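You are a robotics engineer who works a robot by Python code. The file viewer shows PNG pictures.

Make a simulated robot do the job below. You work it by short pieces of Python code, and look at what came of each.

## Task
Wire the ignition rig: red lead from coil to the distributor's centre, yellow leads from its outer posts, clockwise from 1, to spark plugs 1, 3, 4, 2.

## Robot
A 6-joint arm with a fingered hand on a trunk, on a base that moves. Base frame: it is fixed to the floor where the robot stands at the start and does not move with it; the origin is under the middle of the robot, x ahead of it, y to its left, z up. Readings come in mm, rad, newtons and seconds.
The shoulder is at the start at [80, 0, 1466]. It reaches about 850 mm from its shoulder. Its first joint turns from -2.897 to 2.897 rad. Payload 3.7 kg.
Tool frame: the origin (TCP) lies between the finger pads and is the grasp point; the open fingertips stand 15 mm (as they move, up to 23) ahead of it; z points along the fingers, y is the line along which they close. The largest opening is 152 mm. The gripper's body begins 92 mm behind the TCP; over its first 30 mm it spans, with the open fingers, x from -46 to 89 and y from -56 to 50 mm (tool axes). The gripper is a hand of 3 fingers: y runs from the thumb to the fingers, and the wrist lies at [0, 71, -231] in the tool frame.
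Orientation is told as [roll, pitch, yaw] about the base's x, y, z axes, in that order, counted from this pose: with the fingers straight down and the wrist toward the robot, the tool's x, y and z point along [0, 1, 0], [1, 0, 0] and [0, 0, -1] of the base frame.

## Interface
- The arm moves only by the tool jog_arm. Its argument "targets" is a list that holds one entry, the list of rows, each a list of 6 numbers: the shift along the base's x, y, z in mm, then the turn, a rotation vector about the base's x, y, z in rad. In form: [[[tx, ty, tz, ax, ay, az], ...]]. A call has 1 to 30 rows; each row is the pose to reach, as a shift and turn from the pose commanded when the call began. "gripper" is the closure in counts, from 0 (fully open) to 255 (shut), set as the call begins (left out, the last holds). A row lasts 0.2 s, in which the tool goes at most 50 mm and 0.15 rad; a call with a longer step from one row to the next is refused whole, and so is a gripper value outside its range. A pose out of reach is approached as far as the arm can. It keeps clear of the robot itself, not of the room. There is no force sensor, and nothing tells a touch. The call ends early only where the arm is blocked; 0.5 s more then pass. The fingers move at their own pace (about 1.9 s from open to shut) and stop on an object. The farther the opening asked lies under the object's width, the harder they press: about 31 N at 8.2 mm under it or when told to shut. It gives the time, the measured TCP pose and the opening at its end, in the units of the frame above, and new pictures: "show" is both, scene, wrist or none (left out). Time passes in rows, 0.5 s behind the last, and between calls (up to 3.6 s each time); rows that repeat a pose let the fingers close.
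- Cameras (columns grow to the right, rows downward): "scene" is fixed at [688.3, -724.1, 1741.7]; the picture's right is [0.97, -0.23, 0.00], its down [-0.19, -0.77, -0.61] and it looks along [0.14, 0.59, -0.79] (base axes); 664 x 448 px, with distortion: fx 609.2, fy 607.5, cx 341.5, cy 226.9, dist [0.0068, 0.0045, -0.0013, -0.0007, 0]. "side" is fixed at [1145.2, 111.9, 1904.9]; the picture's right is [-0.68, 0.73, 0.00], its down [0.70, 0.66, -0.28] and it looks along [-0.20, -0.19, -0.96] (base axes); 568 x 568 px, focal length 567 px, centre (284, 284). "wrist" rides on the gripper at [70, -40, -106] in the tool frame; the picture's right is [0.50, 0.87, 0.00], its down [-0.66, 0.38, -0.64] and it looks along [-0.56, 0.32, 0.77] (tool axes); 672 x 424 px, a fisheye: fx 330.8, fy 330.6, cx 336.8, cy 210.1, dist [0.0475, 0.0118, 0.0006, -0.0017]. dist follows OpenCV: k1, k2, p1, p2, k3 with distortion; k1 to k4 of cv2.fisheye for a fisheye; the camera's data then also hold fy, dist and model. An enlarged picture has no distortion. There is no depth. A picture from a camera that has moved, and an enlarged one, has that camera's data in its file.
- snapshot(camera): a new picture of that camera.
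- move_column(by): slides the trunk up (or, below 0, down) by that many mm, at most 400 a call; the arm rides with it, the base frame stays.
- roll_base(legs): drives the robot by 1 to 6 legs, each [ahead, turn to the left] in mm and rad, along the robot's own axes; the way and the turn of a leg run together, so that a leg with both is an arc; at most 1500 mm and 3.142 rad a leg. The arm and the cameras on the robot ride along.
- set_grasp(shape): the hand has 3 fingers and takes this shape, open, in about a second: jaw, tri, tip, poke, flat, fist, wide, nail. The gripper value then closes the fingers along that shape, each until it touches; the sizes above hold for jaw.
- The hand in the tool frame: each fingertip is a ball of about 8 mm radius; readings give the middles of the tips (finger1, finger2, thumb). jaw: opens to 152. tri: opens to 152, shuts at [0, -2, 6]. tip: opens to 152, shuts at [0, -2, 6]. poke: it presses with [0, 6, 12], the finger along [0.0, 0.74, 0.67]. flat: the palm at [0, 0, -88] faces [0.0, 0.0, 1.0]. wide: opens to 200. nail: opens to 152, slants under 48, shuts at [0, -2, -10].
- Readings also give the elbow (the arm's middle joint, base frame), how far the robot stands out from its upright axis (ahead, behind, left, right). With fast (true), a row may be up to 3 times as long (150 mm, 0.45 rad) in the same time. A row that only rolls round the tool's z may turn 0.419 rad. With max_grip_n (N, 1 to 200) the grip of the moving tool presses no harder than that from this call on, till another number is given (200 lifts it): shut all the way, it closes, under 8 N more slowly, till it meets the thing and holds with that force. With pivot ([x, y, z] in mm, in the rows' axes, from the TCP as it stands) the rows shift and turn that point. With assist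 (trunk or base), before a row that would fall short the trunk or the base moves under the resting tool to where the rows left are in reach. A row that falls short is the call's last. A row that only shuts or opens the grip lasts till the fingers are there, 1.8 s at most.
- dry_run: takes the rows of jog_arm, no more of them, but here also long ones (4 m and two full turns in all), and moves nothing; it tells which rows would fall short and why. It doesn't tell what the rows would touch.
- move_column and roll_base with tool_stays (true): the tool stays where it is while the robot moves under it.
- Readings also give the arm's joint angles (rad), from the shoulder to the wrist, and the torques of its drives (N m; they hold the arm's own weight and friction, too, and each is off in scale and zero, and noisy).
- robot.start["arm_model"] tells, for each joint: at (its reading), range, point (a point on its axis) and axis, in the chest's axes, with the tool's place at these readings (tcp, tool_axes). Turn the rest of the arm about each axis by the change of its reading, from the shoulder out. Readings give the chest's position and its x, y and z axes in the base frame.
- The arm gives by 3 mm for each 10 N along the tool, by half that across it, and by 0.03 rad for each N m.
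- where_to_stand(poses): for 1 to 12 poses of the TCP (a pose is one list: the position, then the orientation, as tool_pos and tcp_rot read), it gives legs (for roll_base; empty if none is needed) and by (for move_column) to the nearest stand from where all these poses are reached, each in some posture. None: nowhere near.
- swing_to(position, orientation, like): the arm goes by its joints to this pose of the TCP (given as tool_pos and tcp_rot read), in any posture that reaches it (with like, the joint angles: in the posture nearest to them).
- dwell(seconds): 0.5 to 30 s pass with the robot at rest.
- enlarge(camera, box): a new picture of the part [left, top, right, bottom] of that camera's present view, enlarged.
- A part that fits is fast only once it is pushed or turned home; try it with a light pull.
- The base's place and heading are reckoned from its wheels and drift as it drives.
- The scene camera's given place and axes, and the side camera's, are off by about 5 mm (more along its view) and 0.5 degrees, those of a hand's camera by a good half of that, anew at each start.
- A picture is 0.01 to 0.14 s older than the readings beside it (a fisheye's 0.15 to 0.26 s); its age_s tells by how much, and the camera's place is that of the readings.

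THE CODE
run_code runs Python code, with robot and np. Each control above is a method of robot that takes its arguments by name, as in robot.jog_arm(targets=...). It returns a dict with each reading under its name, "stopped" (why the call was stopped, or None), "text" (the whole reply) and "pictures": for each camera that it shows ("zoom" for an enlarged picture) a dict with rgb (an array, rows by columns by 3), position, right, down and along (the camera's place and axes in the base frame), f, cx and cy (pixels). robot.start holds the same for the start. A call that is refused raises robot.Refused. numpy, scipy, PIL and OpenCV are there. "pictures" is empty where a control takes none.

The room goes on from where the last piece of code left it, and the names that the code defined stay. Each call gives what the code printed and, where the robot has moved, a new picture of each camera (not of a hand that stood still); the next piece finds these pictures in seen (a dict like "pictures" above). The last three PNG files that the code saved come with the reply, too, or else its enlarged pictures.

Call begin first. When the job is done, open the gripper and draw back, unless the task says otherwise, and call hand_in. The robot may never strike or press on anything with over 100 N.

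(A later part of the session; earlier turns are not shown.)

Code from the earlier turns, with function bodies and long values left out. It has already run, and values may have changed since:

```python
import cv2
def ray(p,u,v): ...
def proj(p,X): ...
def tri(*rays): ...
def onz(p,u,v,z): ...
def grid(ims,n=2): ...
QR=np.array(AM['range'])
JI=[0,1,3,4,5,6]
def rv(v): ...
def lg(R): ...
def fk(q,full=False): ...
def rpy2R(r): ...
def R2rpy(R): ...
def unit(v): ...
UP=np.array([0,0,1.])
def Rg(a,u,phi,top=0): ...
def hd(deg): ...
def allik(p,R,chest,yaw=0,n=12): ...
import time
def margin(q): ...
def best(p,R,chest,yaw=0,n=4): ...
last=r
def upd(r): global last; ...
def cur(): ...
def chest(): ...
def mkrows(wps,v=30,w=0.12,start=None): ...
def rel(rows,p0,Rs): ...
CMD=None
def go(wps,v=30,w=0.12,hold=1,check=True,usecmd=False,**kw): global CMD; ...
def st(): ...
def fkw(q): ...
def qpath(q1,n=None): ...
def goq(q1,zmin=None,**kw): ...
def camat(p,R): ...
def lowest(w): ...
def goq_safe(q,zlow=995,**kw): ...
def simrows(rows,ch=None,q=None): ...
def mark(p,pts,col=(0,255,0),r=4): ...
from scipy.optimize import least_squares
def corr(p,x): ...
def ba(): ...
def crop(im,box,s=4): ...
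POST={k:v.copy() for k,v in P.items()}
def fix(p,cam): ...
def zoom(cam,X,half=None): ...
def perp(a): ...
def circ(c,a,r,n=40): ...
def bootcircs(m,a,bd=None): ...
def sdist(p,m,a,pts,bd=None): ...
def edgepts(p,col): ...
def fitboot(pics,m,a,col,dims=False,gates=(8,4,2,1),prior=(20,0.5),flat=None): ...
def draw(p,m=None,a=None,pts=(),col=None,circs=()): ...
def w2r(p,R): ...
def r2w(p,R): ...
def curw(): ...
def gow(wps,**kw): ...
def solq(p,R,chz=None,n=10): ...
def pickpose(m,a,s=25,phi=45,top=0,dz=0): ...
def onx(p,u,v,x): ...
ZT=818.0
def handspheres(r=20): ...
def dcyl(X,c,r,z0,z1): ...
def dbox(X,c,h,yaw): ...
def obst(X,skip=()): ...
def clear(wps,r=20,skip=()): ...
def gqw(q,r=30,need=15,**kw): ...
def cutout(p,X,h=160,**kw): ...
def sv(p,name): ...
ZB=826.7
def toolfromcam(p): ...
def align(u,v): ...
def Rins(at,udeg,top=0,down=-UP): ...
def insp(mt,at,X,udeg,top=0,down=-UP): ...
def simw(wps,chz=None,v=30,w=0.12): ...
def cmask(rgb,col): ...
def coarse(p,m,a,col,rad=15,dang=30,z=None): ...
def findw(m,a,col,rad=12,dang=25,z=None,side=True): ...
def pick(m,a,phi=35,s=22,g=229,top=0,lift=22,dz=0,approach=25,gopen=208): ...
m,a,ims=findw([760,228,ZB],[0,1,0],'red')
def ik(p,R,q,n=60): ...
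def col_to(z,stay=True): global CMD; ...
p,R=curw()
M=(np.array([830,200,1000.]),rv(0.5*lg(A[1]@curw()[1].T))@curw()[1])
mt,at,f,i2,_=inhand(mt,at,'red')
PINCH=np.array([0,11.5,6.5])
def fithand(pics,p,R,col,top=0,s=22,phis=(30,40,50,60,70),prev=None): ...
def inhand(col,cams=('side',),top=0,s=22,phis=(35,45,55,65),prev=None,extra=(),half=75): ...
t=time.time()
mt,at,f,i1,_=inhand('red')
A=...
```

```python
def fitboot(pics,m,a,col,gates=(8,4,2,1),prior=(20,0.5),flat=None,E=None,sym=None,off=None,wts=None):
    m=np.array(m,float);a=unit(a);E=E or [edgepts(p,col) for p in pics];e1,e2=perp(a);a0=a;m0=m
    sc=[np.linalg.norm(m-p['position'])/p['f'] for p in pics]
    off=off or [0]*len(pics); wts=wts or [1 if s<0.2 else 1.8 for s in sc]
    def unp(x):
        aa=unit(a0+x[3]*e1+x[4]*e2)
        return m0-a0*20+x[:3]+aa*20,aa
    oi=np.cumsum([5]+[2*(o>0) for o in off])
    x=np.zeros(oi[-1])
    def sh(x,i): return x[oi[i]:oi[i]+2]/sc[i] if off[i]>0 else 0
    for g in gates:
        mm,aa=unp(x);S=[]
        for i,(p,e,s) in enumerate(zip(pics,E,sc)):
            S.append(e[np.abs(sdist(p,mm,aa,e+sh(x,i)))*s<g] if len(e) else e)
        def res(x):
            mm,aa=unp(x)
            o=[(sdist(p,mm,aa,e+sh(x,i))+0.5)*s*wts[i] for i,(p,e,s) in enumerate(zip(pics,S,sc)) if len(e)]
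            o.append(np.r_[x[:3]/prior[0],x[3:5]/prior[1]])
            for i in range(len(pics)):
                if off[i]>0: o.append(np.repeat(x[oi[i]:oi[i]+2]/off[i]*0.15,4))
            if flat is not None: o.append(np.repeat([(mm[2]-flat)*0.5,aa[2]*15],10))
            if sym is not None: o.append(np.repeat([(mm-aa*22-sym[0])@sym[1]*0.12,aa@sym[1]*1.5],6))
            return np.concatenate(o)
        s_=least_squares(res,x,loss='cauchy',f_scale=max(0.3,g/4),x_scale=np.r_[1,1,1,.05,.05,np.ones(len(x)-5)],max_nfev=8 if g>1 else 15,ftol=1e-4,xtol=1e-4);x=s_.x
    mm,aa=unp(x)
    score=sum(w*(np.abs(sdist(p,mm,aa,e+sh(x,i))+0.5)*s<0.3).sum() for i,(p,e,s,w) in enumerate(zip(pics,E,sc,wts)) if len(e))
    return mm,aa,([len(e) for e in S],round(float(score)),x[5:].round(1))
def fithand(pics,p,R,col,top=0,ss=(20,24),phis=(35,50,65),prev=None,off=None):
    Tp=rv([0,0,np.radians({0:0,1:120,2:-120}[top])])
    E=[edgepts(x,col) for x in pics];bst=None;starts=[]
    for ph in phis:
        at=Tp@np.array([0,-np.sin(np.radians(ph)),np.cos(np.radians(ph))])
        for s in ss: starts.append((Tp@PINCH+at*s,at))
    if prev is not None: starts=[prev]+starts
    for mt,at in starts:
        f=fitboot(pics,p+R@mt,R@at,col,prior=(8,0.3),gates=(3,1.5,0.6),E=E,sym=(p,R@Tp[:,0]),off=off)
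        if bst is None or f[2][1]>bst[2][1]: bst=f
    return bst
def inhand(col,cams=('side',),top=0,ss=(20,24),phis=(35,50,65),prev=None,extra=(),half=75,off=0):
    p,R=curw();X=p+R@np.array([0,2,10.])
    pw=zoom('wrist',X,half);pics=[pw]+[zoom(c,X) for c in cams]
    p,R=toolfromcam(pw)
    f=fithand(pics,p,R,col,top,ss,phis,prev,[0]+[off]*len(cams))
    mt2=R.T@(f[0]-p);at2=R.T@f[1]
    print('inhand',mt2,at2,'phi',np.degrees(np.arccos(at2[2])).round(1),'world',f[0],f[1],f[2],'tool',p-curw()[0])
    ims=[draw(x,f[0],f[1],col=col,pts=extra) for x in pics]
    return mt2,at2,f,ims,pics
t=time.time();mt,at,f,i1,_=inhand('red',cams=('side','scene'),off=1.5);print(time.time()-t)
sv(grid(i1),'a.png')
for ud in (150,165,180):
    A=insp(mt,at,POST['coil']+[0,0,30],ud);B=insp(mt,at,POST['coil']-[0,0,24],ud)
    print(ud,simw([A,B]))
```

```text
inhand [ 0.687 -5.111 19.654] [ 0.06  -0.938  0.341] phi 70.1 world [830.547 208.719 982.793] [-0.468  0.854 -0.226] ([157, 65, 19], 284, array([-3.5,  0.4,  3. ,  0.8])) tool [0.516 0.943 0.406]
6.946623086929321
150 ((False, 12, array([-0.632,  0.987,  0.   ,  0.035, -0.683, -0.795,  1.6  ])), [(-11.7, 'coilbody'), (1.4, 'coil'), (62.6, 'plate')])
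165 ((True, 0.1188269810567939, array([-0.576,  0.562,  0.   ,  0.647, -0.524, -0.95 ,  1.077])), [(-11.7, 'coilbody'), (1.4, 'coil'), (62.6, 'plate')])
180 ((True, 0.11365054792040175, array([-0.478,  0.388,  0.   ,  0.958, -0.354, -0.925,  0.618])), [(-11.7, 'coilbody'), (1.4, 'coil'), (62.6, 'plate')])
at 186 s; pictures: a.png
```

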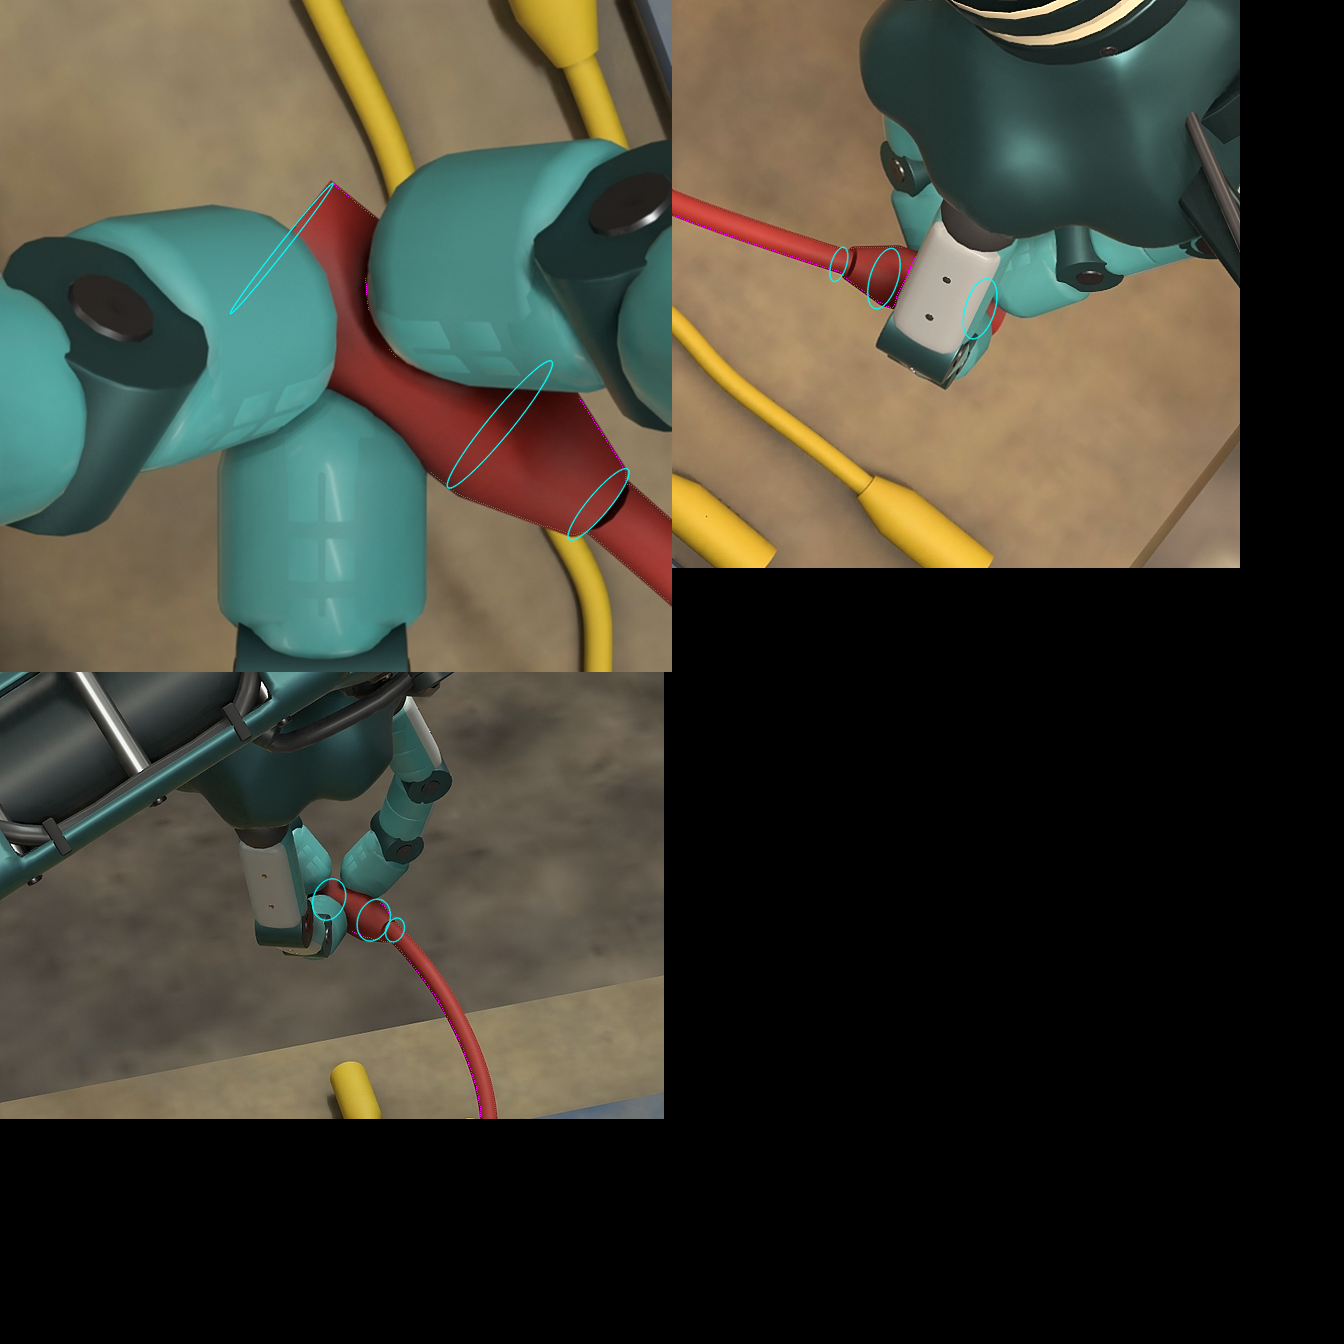

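```python
gow([curw()],gripper=236,hold=3);st()
mt,at,f,i1,_=inhand('red',cams=('side',),off=1.5,prev=(mt,at),phis=(55,),ss=(21,))
A=insp(mt,at,POST['coil']+[0,0,35],180)
print(simw([A]))
gow([A],v=15,w=0.07,hold=2);st()
mt,at,f,i2,_=inhand('red',cams=('scene',),off=0.5,prev=(mt,at),extra=[POST['coil']])
sv(grid(i1+i2),'a.png')
```

```text
pos [829.1, 198.7, 1000.4] rot [0.289, 0.091, -0.911] gap 15.4 tips [[8.8, 5.5, 3.4], [-9.7, 4.9, 3.9], [0.0, -0.7, -2.6]]
  q [-0.236, 0.312, 0.0, 1.592, 0.881, -1.892, 1.342] tq [0.13, 8.43, -0.39, 4.87, 0.46, 0.47, -0.02] chest [366.4, 0.0, 1476.0] base [365.9, -0.3, -0.01] elbow [581.1, 29.5, 1162.6]
inhand [ 3.436 -0.734 14.197] [ 0.19  -0.981  0.05 ] phi 87.1 world [834.366 205.403 988.399] [-0.445  0.891  0.093] ([127, 79], 230, array([-3. ,  0.3])) tool [0.59  0.729 0.505]
((True, 0.12012245606260041, array([-0.556,  0.34 ,  0.   ,  0.977, -0.798, -0.832,  0.942])), [(11.4, 'coil'), (20.7, 'coilbody'), (89.1, 'plate')])
pos [1006.5, 168.8, 985.5] rot [-1.335, -1.368, 1.256] gap 10.2 tips [[11.8, 7.3, 5.5], [-12.6, 6.8, 6.0], [-0.1, -13.6, 7.1]]
  q [-0.555, 0.344, 0.0, 0.967, -0.808, -0.829, 0.946] tq [0.27, 9.62, -0.54, 4.87, -0.68, 0.85, 0.15] chest [366.2, 0.0, 1476.0] base [365.9, -0.3, -0.01] elbow [573.1, 77.5, 1168.8]
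inhand [ 0.657 -1.076 14.381] [ 0.033 -0.998  0.059] phi 86.6 world [1020.771  168.567  984.116] [ 0.002 -0.164 -0.986] ([0, 0], 0, array([0., 0.])) tool [-0.032  0.478  0.441]
at 195 s; pictures: scene, wrist, side, a.png
```

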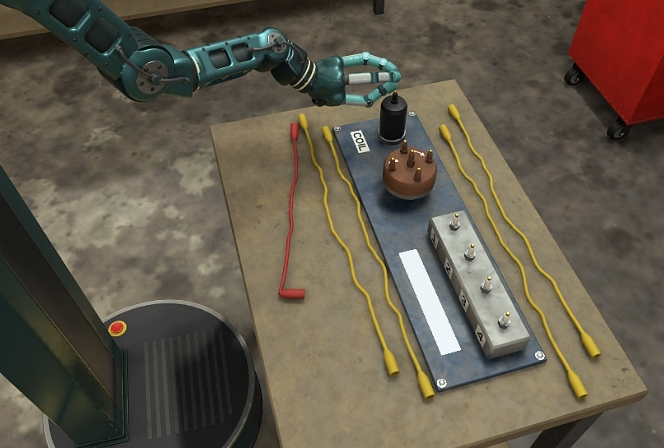

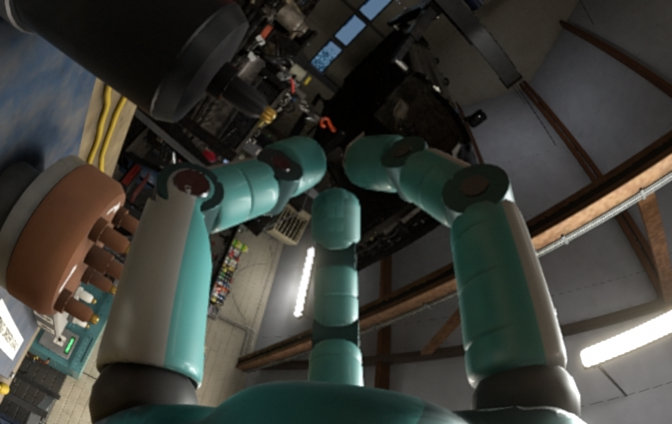

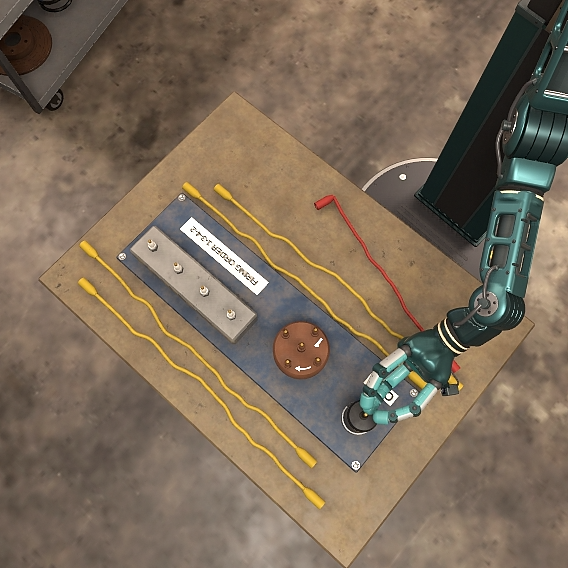

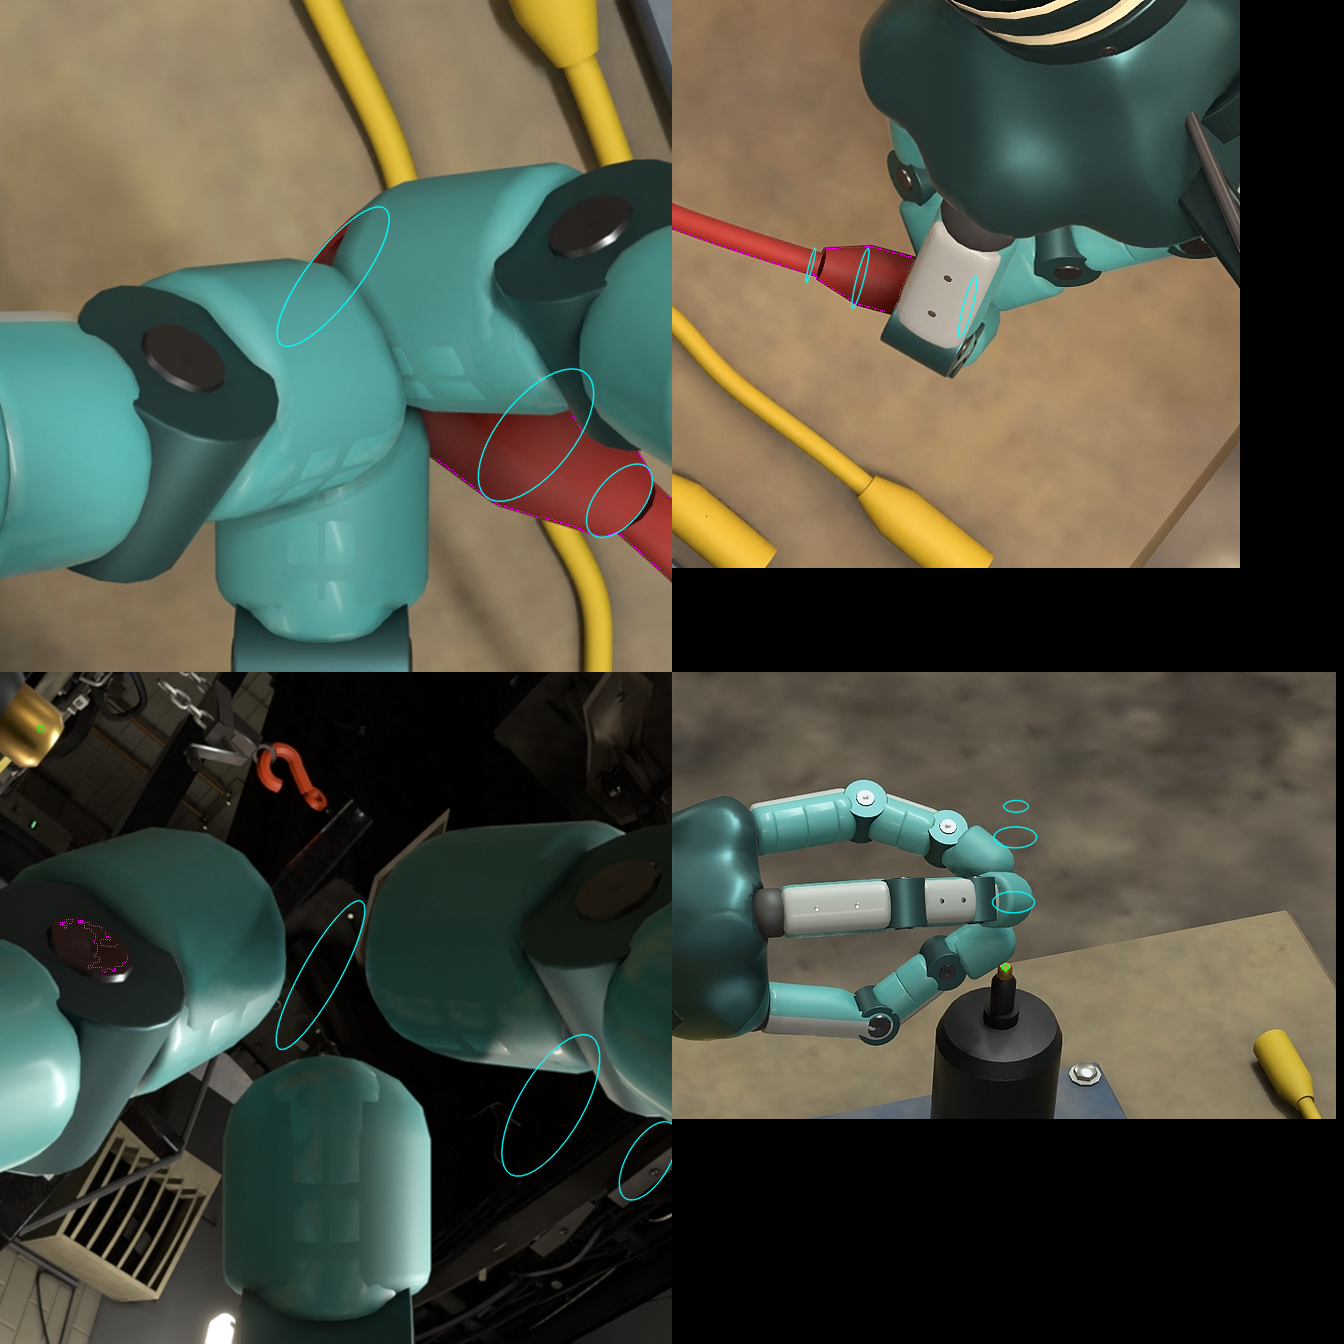

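```python
p,R=curw()
gow([(p+[-40,0,80],R)],hold=0)
gqw([-0.05,0.45,0,1.9,0,-1.75,0])
X=np.array([820,225,ZB])
pa=zoom('side',X,70);pb=zoom('scene',X,47)
s,m,a=coarse(pa,[818,240,ZB],[0.2,1,0],'red',rad=25,dang=40)
f=fitboot([pa,pb],m,a,'red',flat=ZB,off=[0,2]);print(f)
sv(grid([draw(pa,f[0],f[1]),draw(pb,f[0],f[1])]),'a.png')
```

```text
(array([825.07 , 251.141, 826.631]), array([0.191, 0.981, 0.011]), ([91, 98], 247, array([-0.4,  0.2])))
at 199 s; pictures: scene, wrist, side, a.png
```

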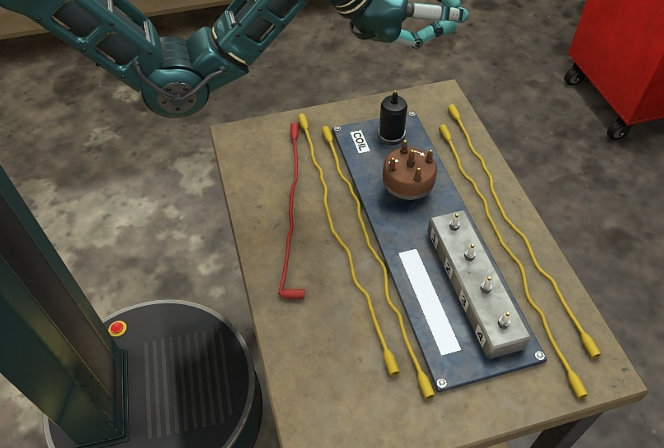

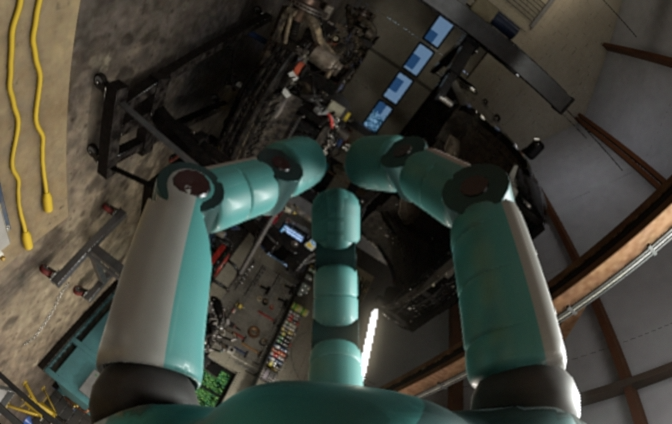

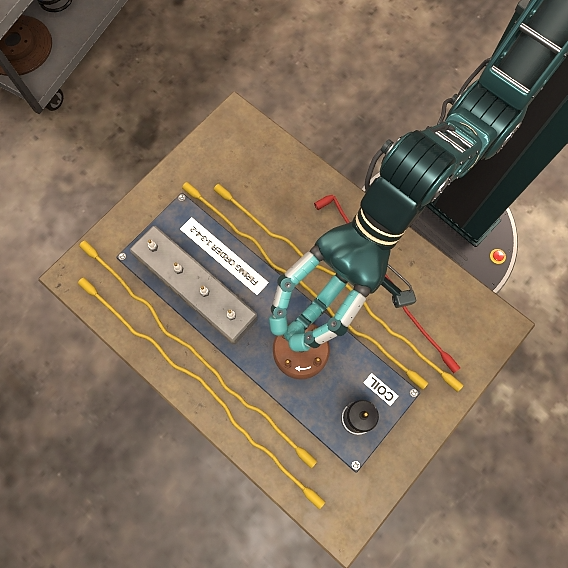

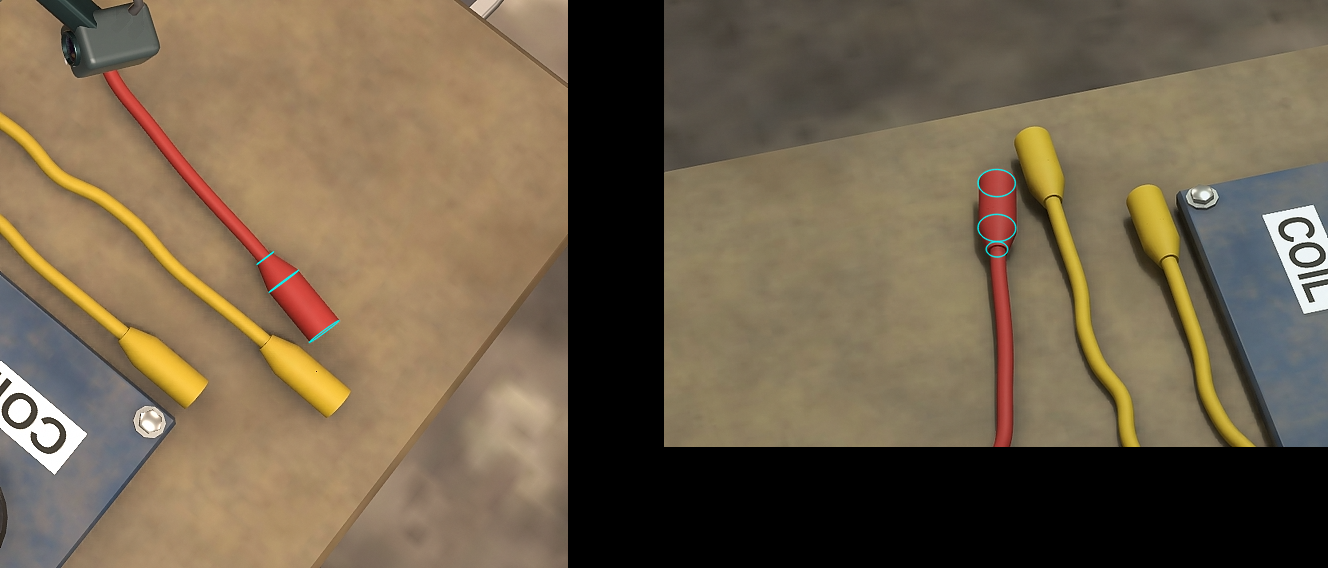

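```python
cp=[onz(pa,*uv,ZT+4) for uv in [(265,258),(200,188),(150,127),(112,75)]];print(np.array(cp))
def Rvert(xdir):
    x=unit([xdir[0],xdir[1],0]);z=-UP;return np.stack([x,np.cross(z,x),z],1)
d=unit(cp[2]-cp[0]);Rv=Rvert(d)
pg=cp[1].copy();pg[2]=ZT+13.5;pg=pg+Rv[:,1]*2
s=solq(pg+[0,0,60],Rv);print(pg,s,solq(pg,Rv))
gqw(s[0],gripper=205);gow((pg+[0,0,30],Rv),hold=3);st()
pw=zoom('wrist',pg);sv(draw(pw,pts=cp),'a.png')
```

```text
[[815.717 209.688 822.   ]
 [810.746 165.921 822.   ]
 [804.154 129.485 822.   ]
 [796.921  99.616 822.   ]]
[808.767 166.206 831.5  ] [array([-0.559,  0.13 ,  0.   ,  1.5  , -0.476, -1.105, -2.35 ])] [array([-0.559,  0.168,  0.   ,  1.217, -0.554, -0.891, -2.207]), array([-0.558,  0.168,  0.   ,  1.217,  2.588,  0.89 ,  0.935])]
pos [807.9, 164.2, 860.4] rot [-0.001, 0.001, 2.996] gap 27.9 tips [[19.4, 12.4, 6.7], [-20.5, 12.6, 7.1], [-0.2, -22.2, 7.1]]
  q [-0.553, 0.141, 0.0, 1.367, -0.506, -0.995, -2.29] tq [-0.03, 6.91, -0.58, 5.06, -0.53, 0.68, 0.05] chest [365.7, 0.3, 1475.0] base [365.9, -0.3, -0.01] elbow [516.0, 41.4, 1140.6]
at 211 s; pictures: scene, wrist, side, a.png
```

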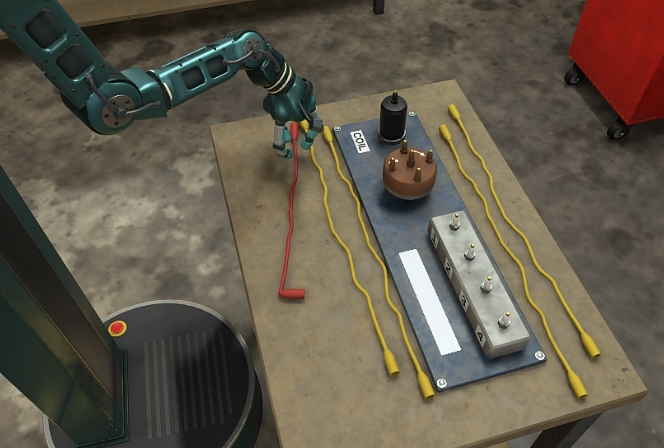

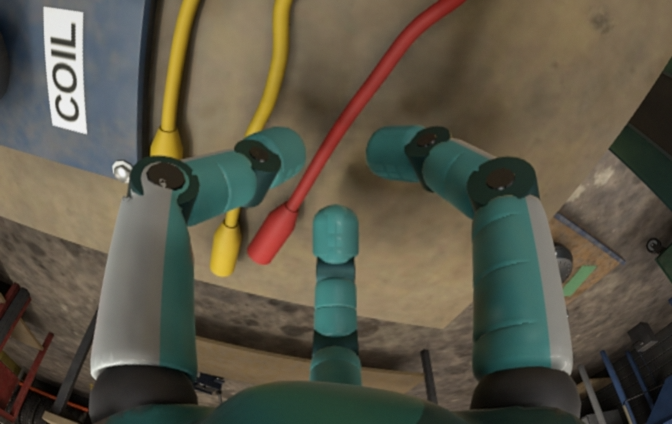

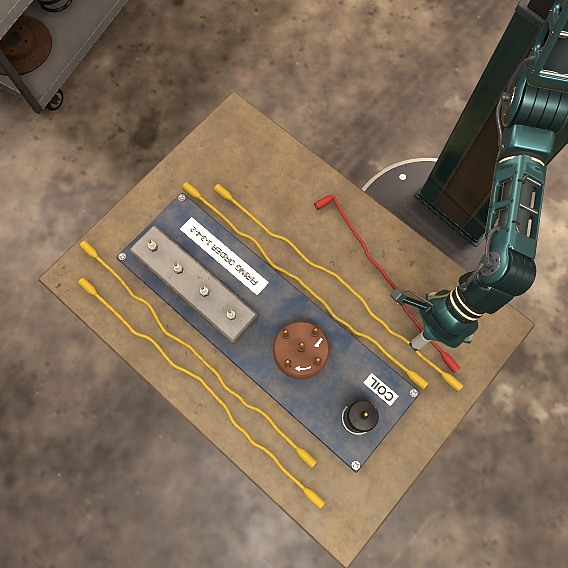

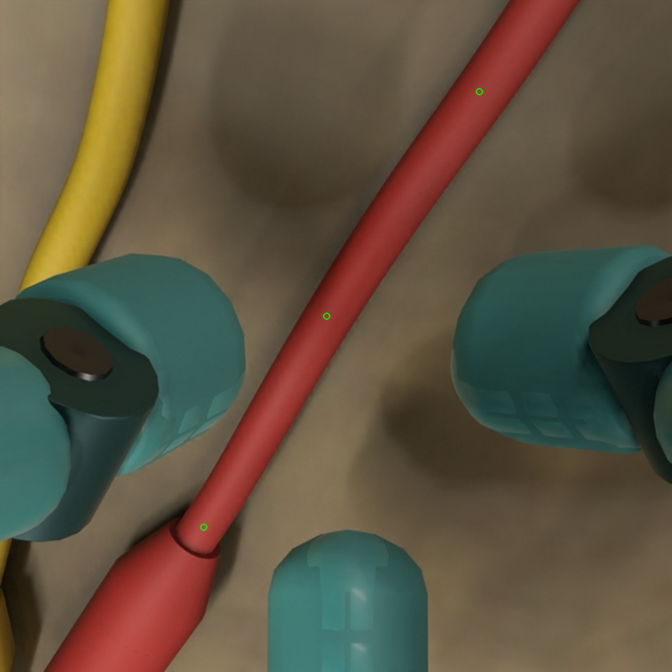

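```python
pg=pg+[0.8,0,0]
gow((pg+[0,0,4],Rv),v=8,hold=2);st()
gow((pg+[0,0,0],Rv),v=2,hold=2,usecmd=True);st()
gow((pg+[0,0,0],Rv),hold=4,usecmd=True,gripper=255,max_grip_n=12);st()
p1=zoom('wrist',pg)
gow((pg+[0,0,25],Rv),v=4,hold=2,usecmd=True);st()
p2=zoom('wrist',pg+[0,0,25]);p3=zoom('scene',pg)
sv(grid([p1['rgb'],p2['rgb'],p3['rgb']]),'a.png')
```

```text
pos [811.8, 168.8, 835.0] rot [-0.001, 0.002, 2.997] gap 28.6 tips [[19.4, 12.4, 6.7], [-19.8, 12.1, 5.9], [0.3, -23.0, 6.7]]
  q [-0.555, 0.175, 0.0, 1.223, -0.546, -0.899, -2.218] tq [0.12, 6.05, -0.32, 4.16, -0.56, 0.39, -0.02] chest [365.2, 0.7, 1476.2] base [365.9, -0.3, -0.01] elbow [527.0, 47.4, 1146.5]
pos [811.8, 169.2, 834.6] rot [-0.001, 0.002, 2.997] gap 30.5 tips [[20.0, 10.5, 5.9], [-20.6, 10.6, 5.4], [0.3, -23.0, 6.7]]
  q [-0.557, 0.176, 0.0, 1.216, -0.552, -0.895, -2.213] tq [-0.43, 5.2, -0.69, 3.07, -0.13, 0.51, 0.19] chest [364.3, -1.2, 1475.7] base [365.9, -0.3, -0.01] elbow [525.3, 47.7, 1148.3]
pos [812.3, 168.6, 837.8] rot [-0.005, 0.008, 2.998] gap 1.9 tips [[12.4, 6.4, 7.9], [-12.6, 7.2, 8.4], [0.0, -12.8, 7.8]]
  q [-0.555, 0.178, 0.0, 1.222, -0.548, -0.894, -2.217] tq [0.1, 3.9, -0.24, 2.04, 0.11, 0.1, 0.08] chest [364.1, -0.9, 1475.2] base [365.9, -0.3, -0.01] elbow [525.3, 47.7, 1148.3]
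pos [810.2, 170.0, 857.9] rot [-0.003, -0.003, 2.999] gap 2.9 tips [[8.5, 4.7, 7.2], [-9.2, 4.2, 6.9], [0.4, -12.7, 7.6]]
  q [-0.557, 0.152, 0.0, 1.34, -0.508, -0.983, -2.278] tq [0.14, 7.65, -0.46, 4.5, -0.57, 0.76, 0.08] chest [366.5, 0.0, 1474.5] base [365.9, -0.3, -0.01] elbow [519.9, 42.3, 1143.4]
at 217 s; pictures: scene, wrist, side, a.png
```

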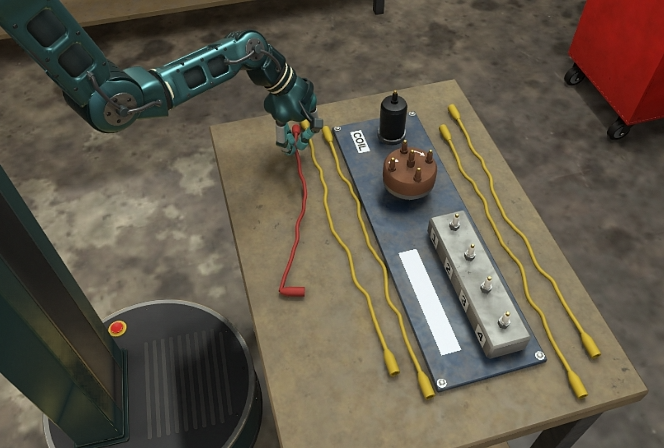

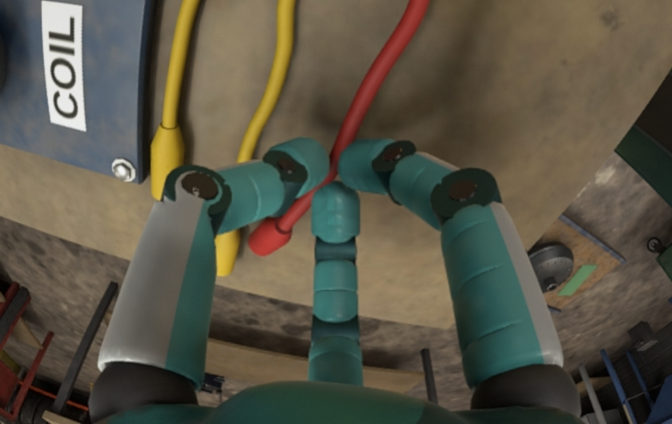

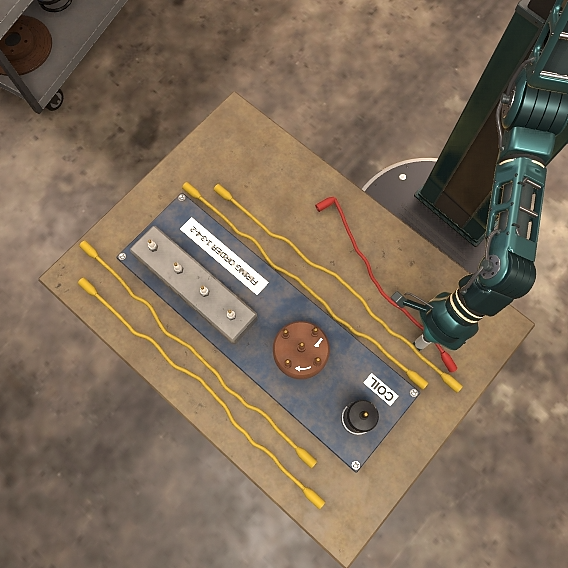

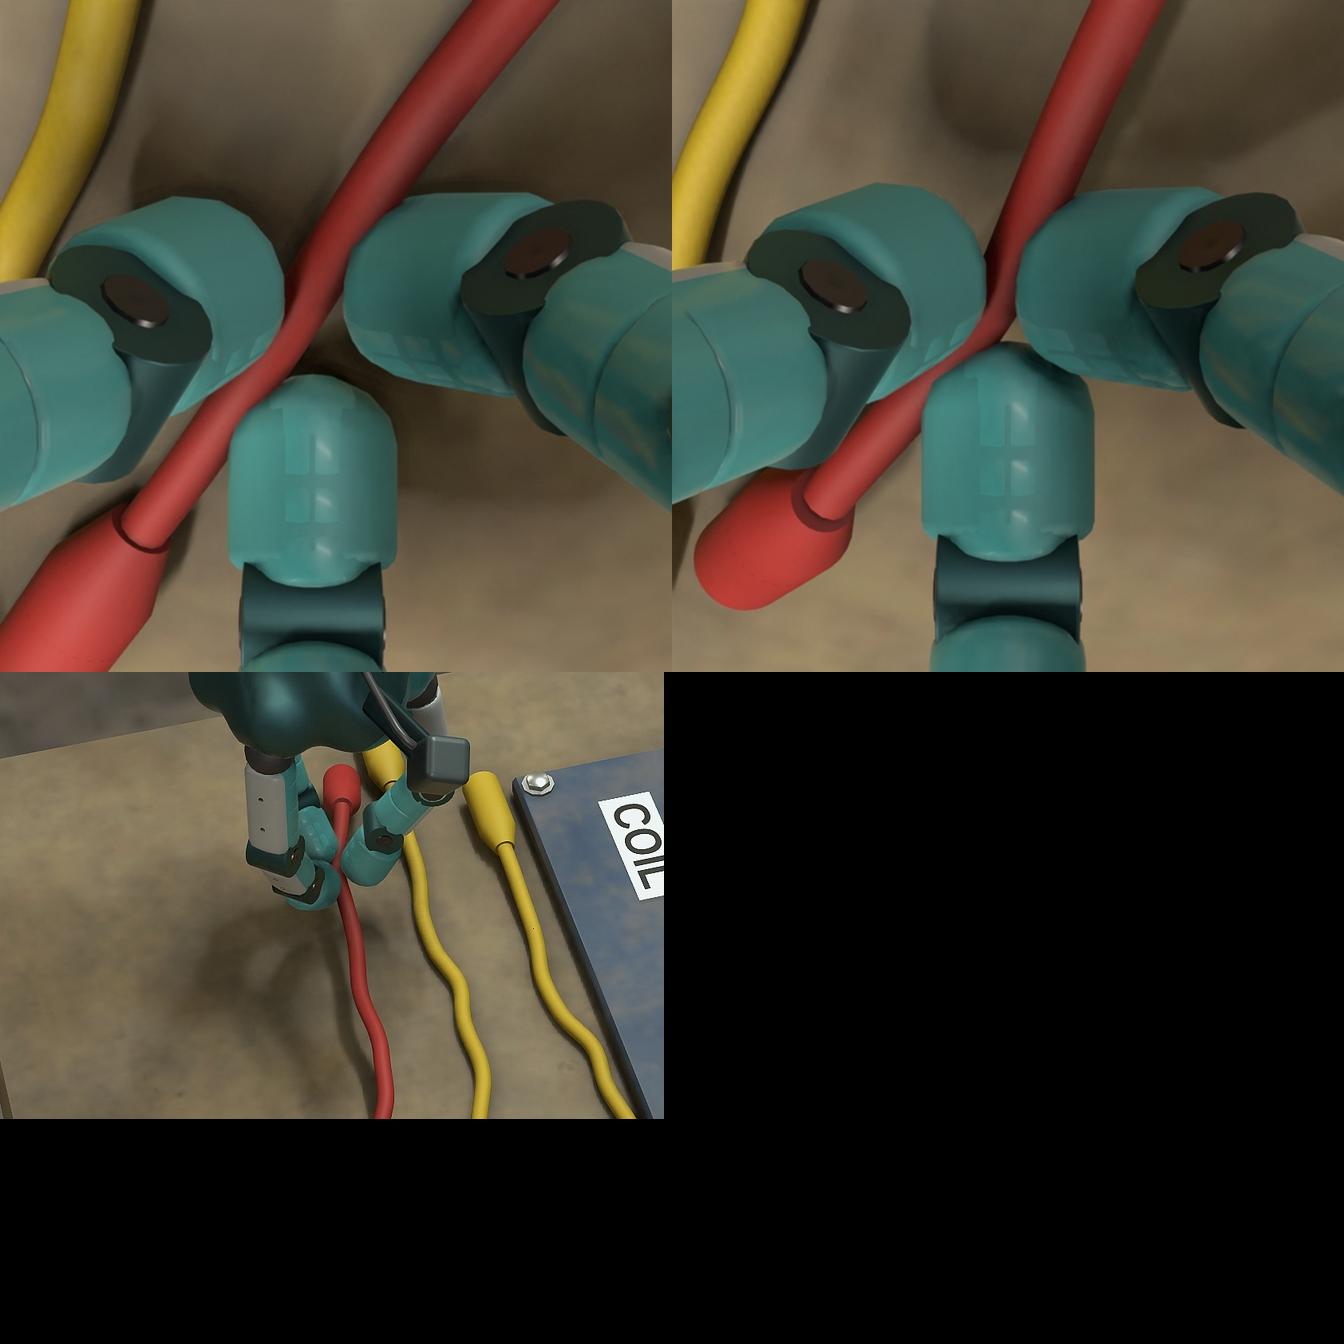

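```python
gow((pg+[-40,10,100],Rv),v=8,hold=3);st()
upd(robot.dwell(seconds=1))
p,R=curw();X=p+R@np.array([-60,0,30])
p2=zoom('wrist',X);p3=zoom('scene',X);p4=zoom('side',X)
sv(grid([p2['rgb'],p3['rgb'],p4['rgb']]),'a.png')
```

```text
pos [768.5, 175.2, 931.2] rot [-0.003, -0.003, 2.999] gap 2.9 tips [[8.5, 4.7, 7.2], [-9.2, 4.2, 6.9], [0.4, -12.7, 7.6]]
  q [-0.644, 0.047, 0.0, 1.752, -0.482, -1.295, -2.354] tq [0.09, 6.6, -0.5, 5.11, -0.54, 0.8, 0.05] chest [366.6, 0.0, 1474.5] base [365.9, -0.3, -0.01] elbow [488.7, 28.4, 1137.5]
at 221 s; pictures: scene, wrist, side, a.png
```

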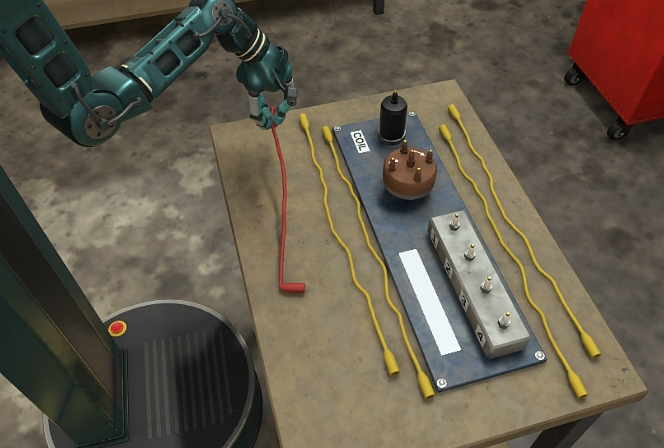

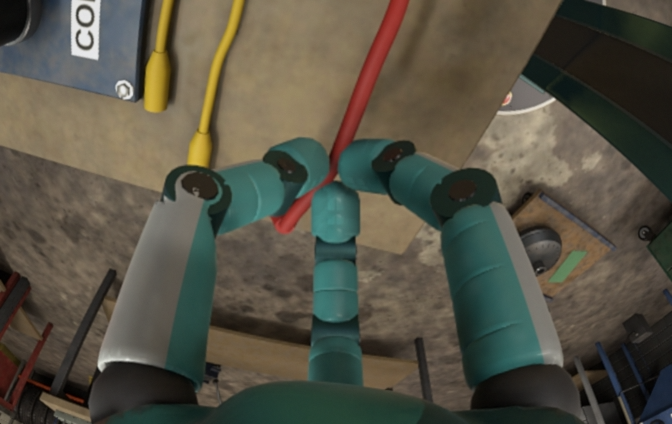

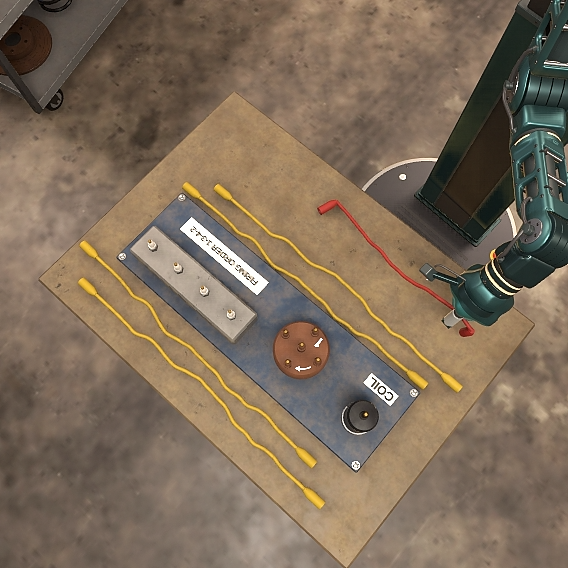

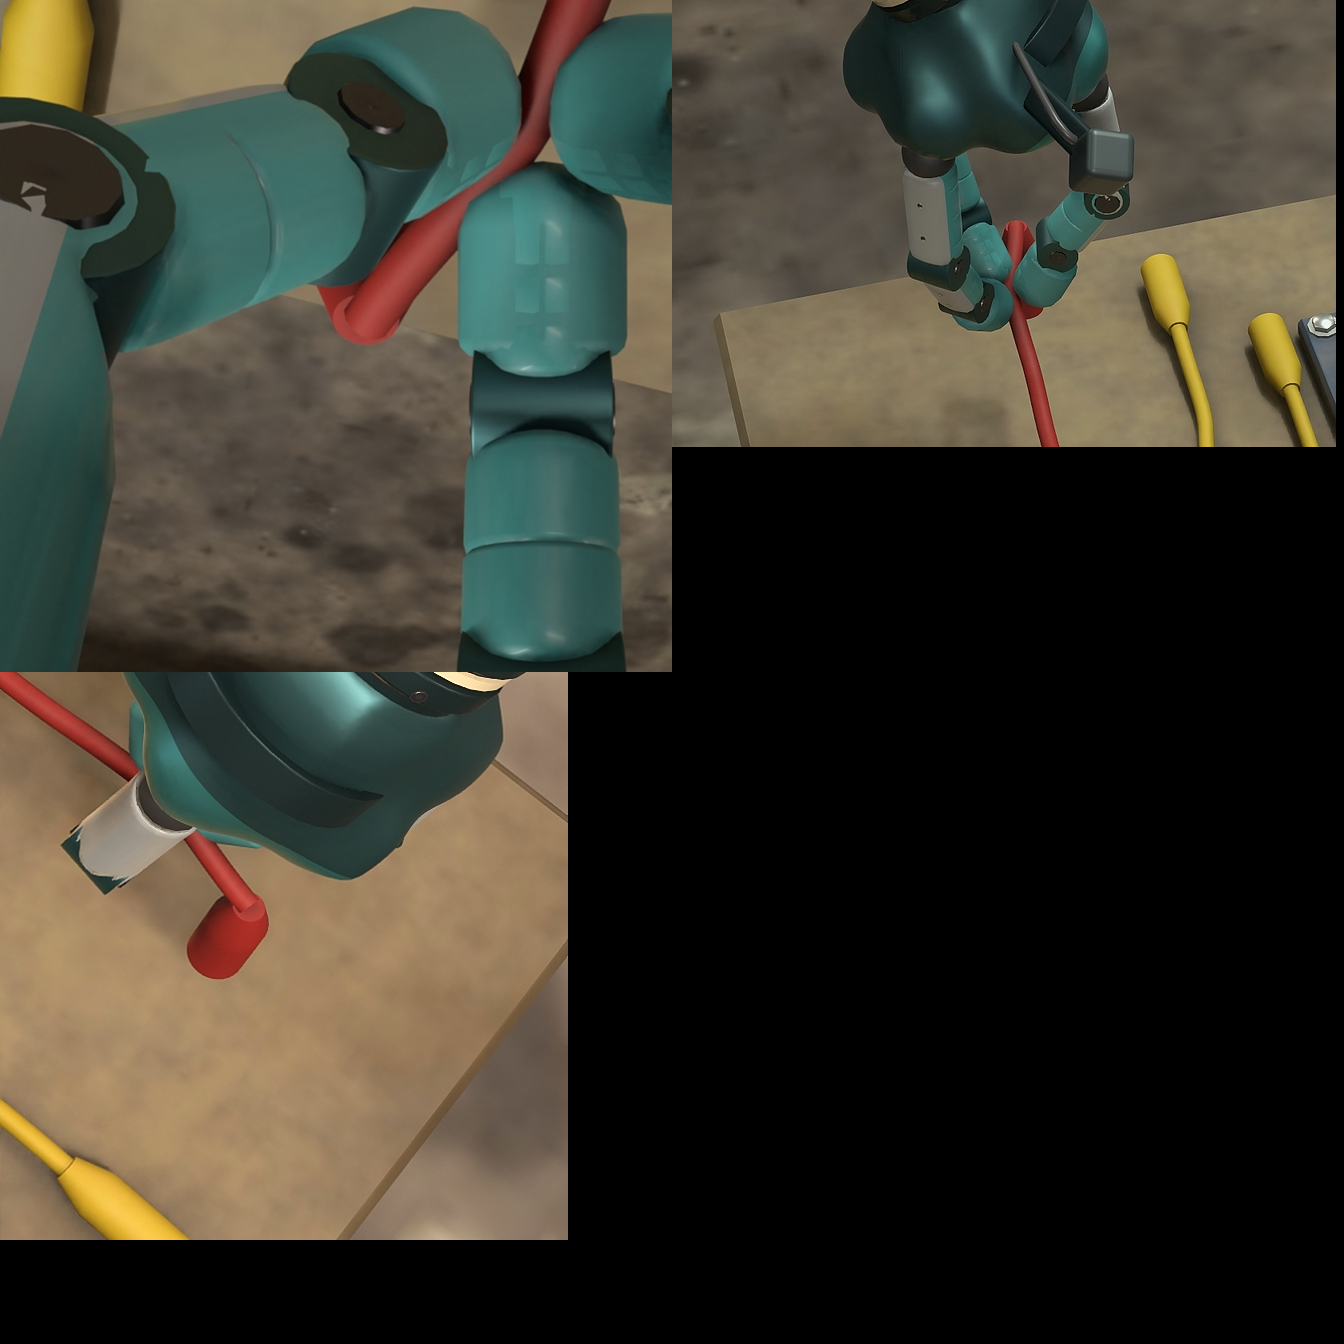

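```python
N,e=tri(ray(p2,366,316),ray(p3,1017-672,229),ray(p4,251,908-672));print(N,e)
f=fitboot([p2,p3,p4],N-UP*42.5,-UP,'red',off=[0,1.5,1.5],gates=(5,3,1.5,0.6));print(f)
p,R=toolfromcam(p2);print(R.T@(N-p))
sv(grid([draw(x,f[0],f[1],col='red') for x in (p2,p3,p4)]),'a.png')
```

```text
[778.958 215.571 916.96 ] [0.4, 1.0, 0.8]
(array([781.014, 219.929, 877.455]), array([ 0.041,  0.136, -0.99 ]), ([72, 18, 81], 225, array([-0.1, -1.5, -0.4, -0.8])))
[-40.88   -5.784  15.177]
at 221 s; pictures: a.png
```

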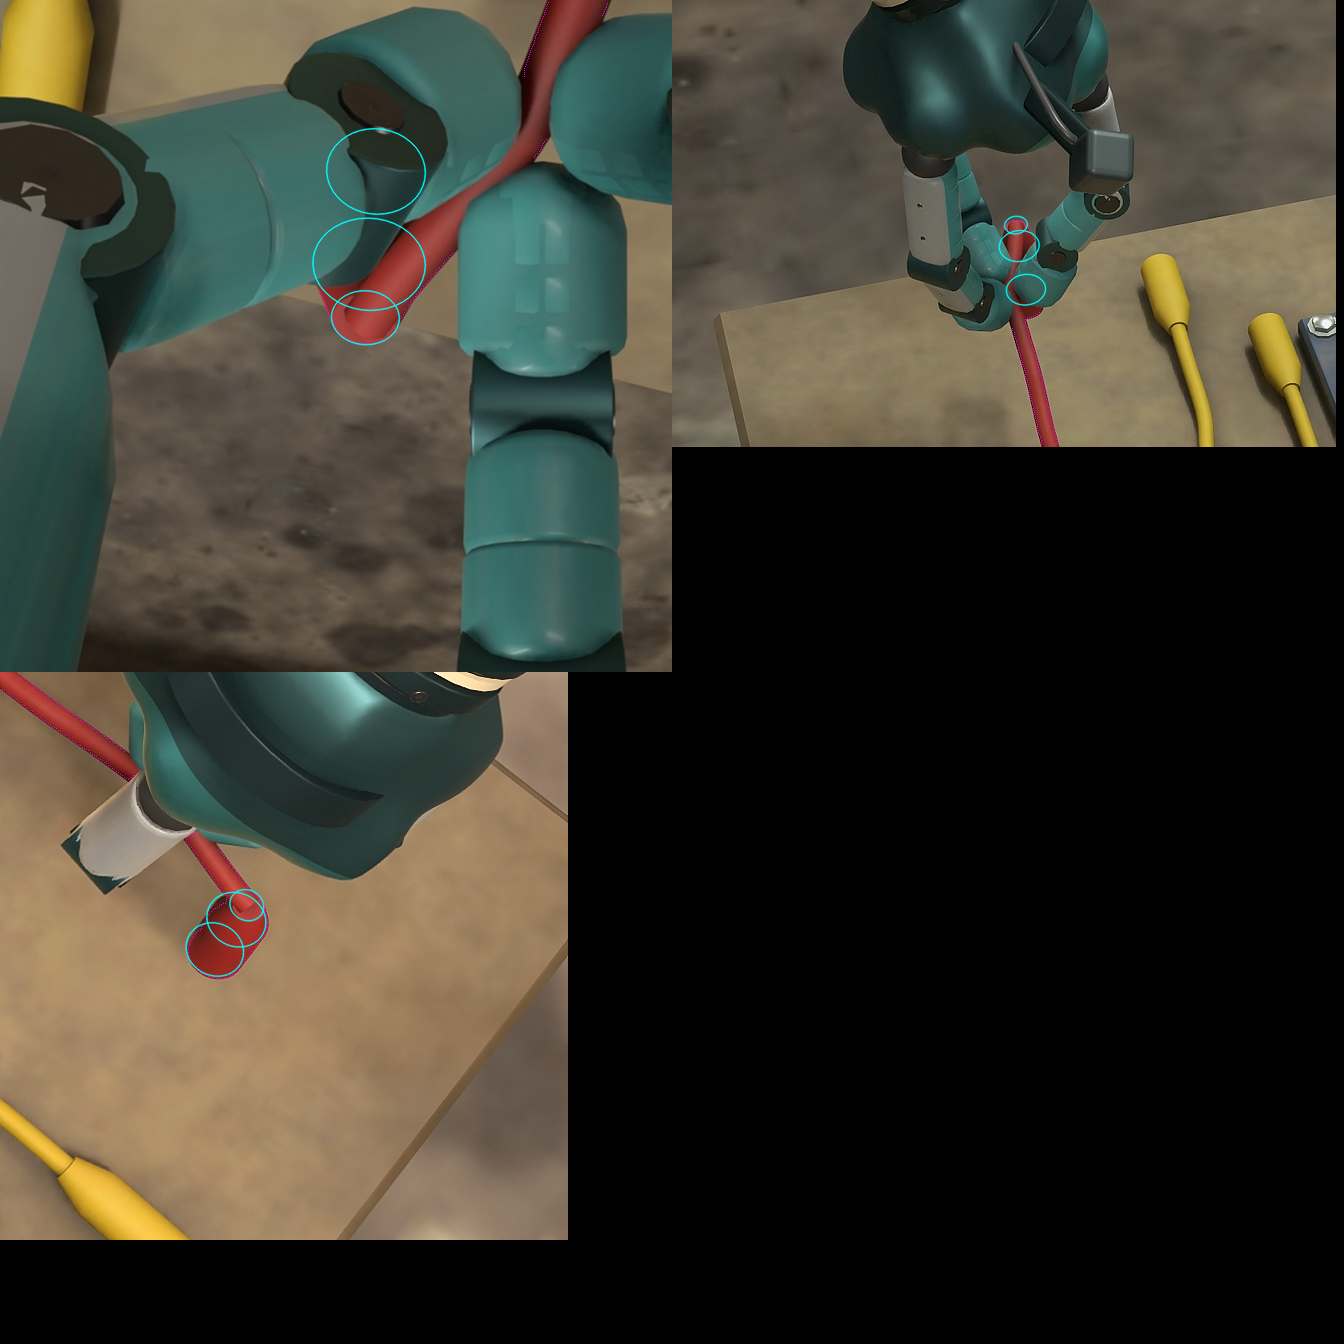

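```python
Nt=R.T@(N-p)
Rc=Rvert([-0.5,-0.85,0])
def overpost(n,h,Rc): return POST[n]+UP*(h+42.5)-Rc@Nt,Rc
A=overpost('coil',15,Rc)
w=[(np.array([860,160,1025.]),Rc),(A[0]+[0,0,5],Rc),A]
print(simw(w+[overpost('coil',-24,Rc)]))
gow(w,v=12,w=0.06,hold=2);upd(robot.dwell(seconds=1.5));st()
X=POST['coil']+UP*25
pics=[zoom(c,X) for c in ('wrist','scene','side')]
sv(grid([draw(x,POST['coil']+UP*15,-UP,pts=[POST['coil']]) for x in pics]),'a.png')
```

```text
((True, 0.3788420898704219, array([-0.358,  0.741,  0.   ,  0.834, -0.572, -1.152, -2.14 ])), [(28.2, 'coil'), (47.7, 'coilbody'), (78.5, 'p2')])
pos [997.1, 137.7, 1021.1] rot [0.005, 0.009, 2.61] gap 2.9 tips [[8.5, 4.7, 7.2], [-9.2, 4.2, 6.9], [0.4, -12.7, 7.6]]
  q [-0.36, 0.738, 0.0, 0.983, -0.552, -1.271, -2.22] tq [0.2, 12.83, -0.72, 4.79, -0.66, 0.68, 0.07] chest [366.6, 0.0, 1474.5] base [365.9, -0.3, -0.01] elbow [686.5, 89.1, 1247.3]
at 232 s; pictures: scene, wrist, side, a.png
```

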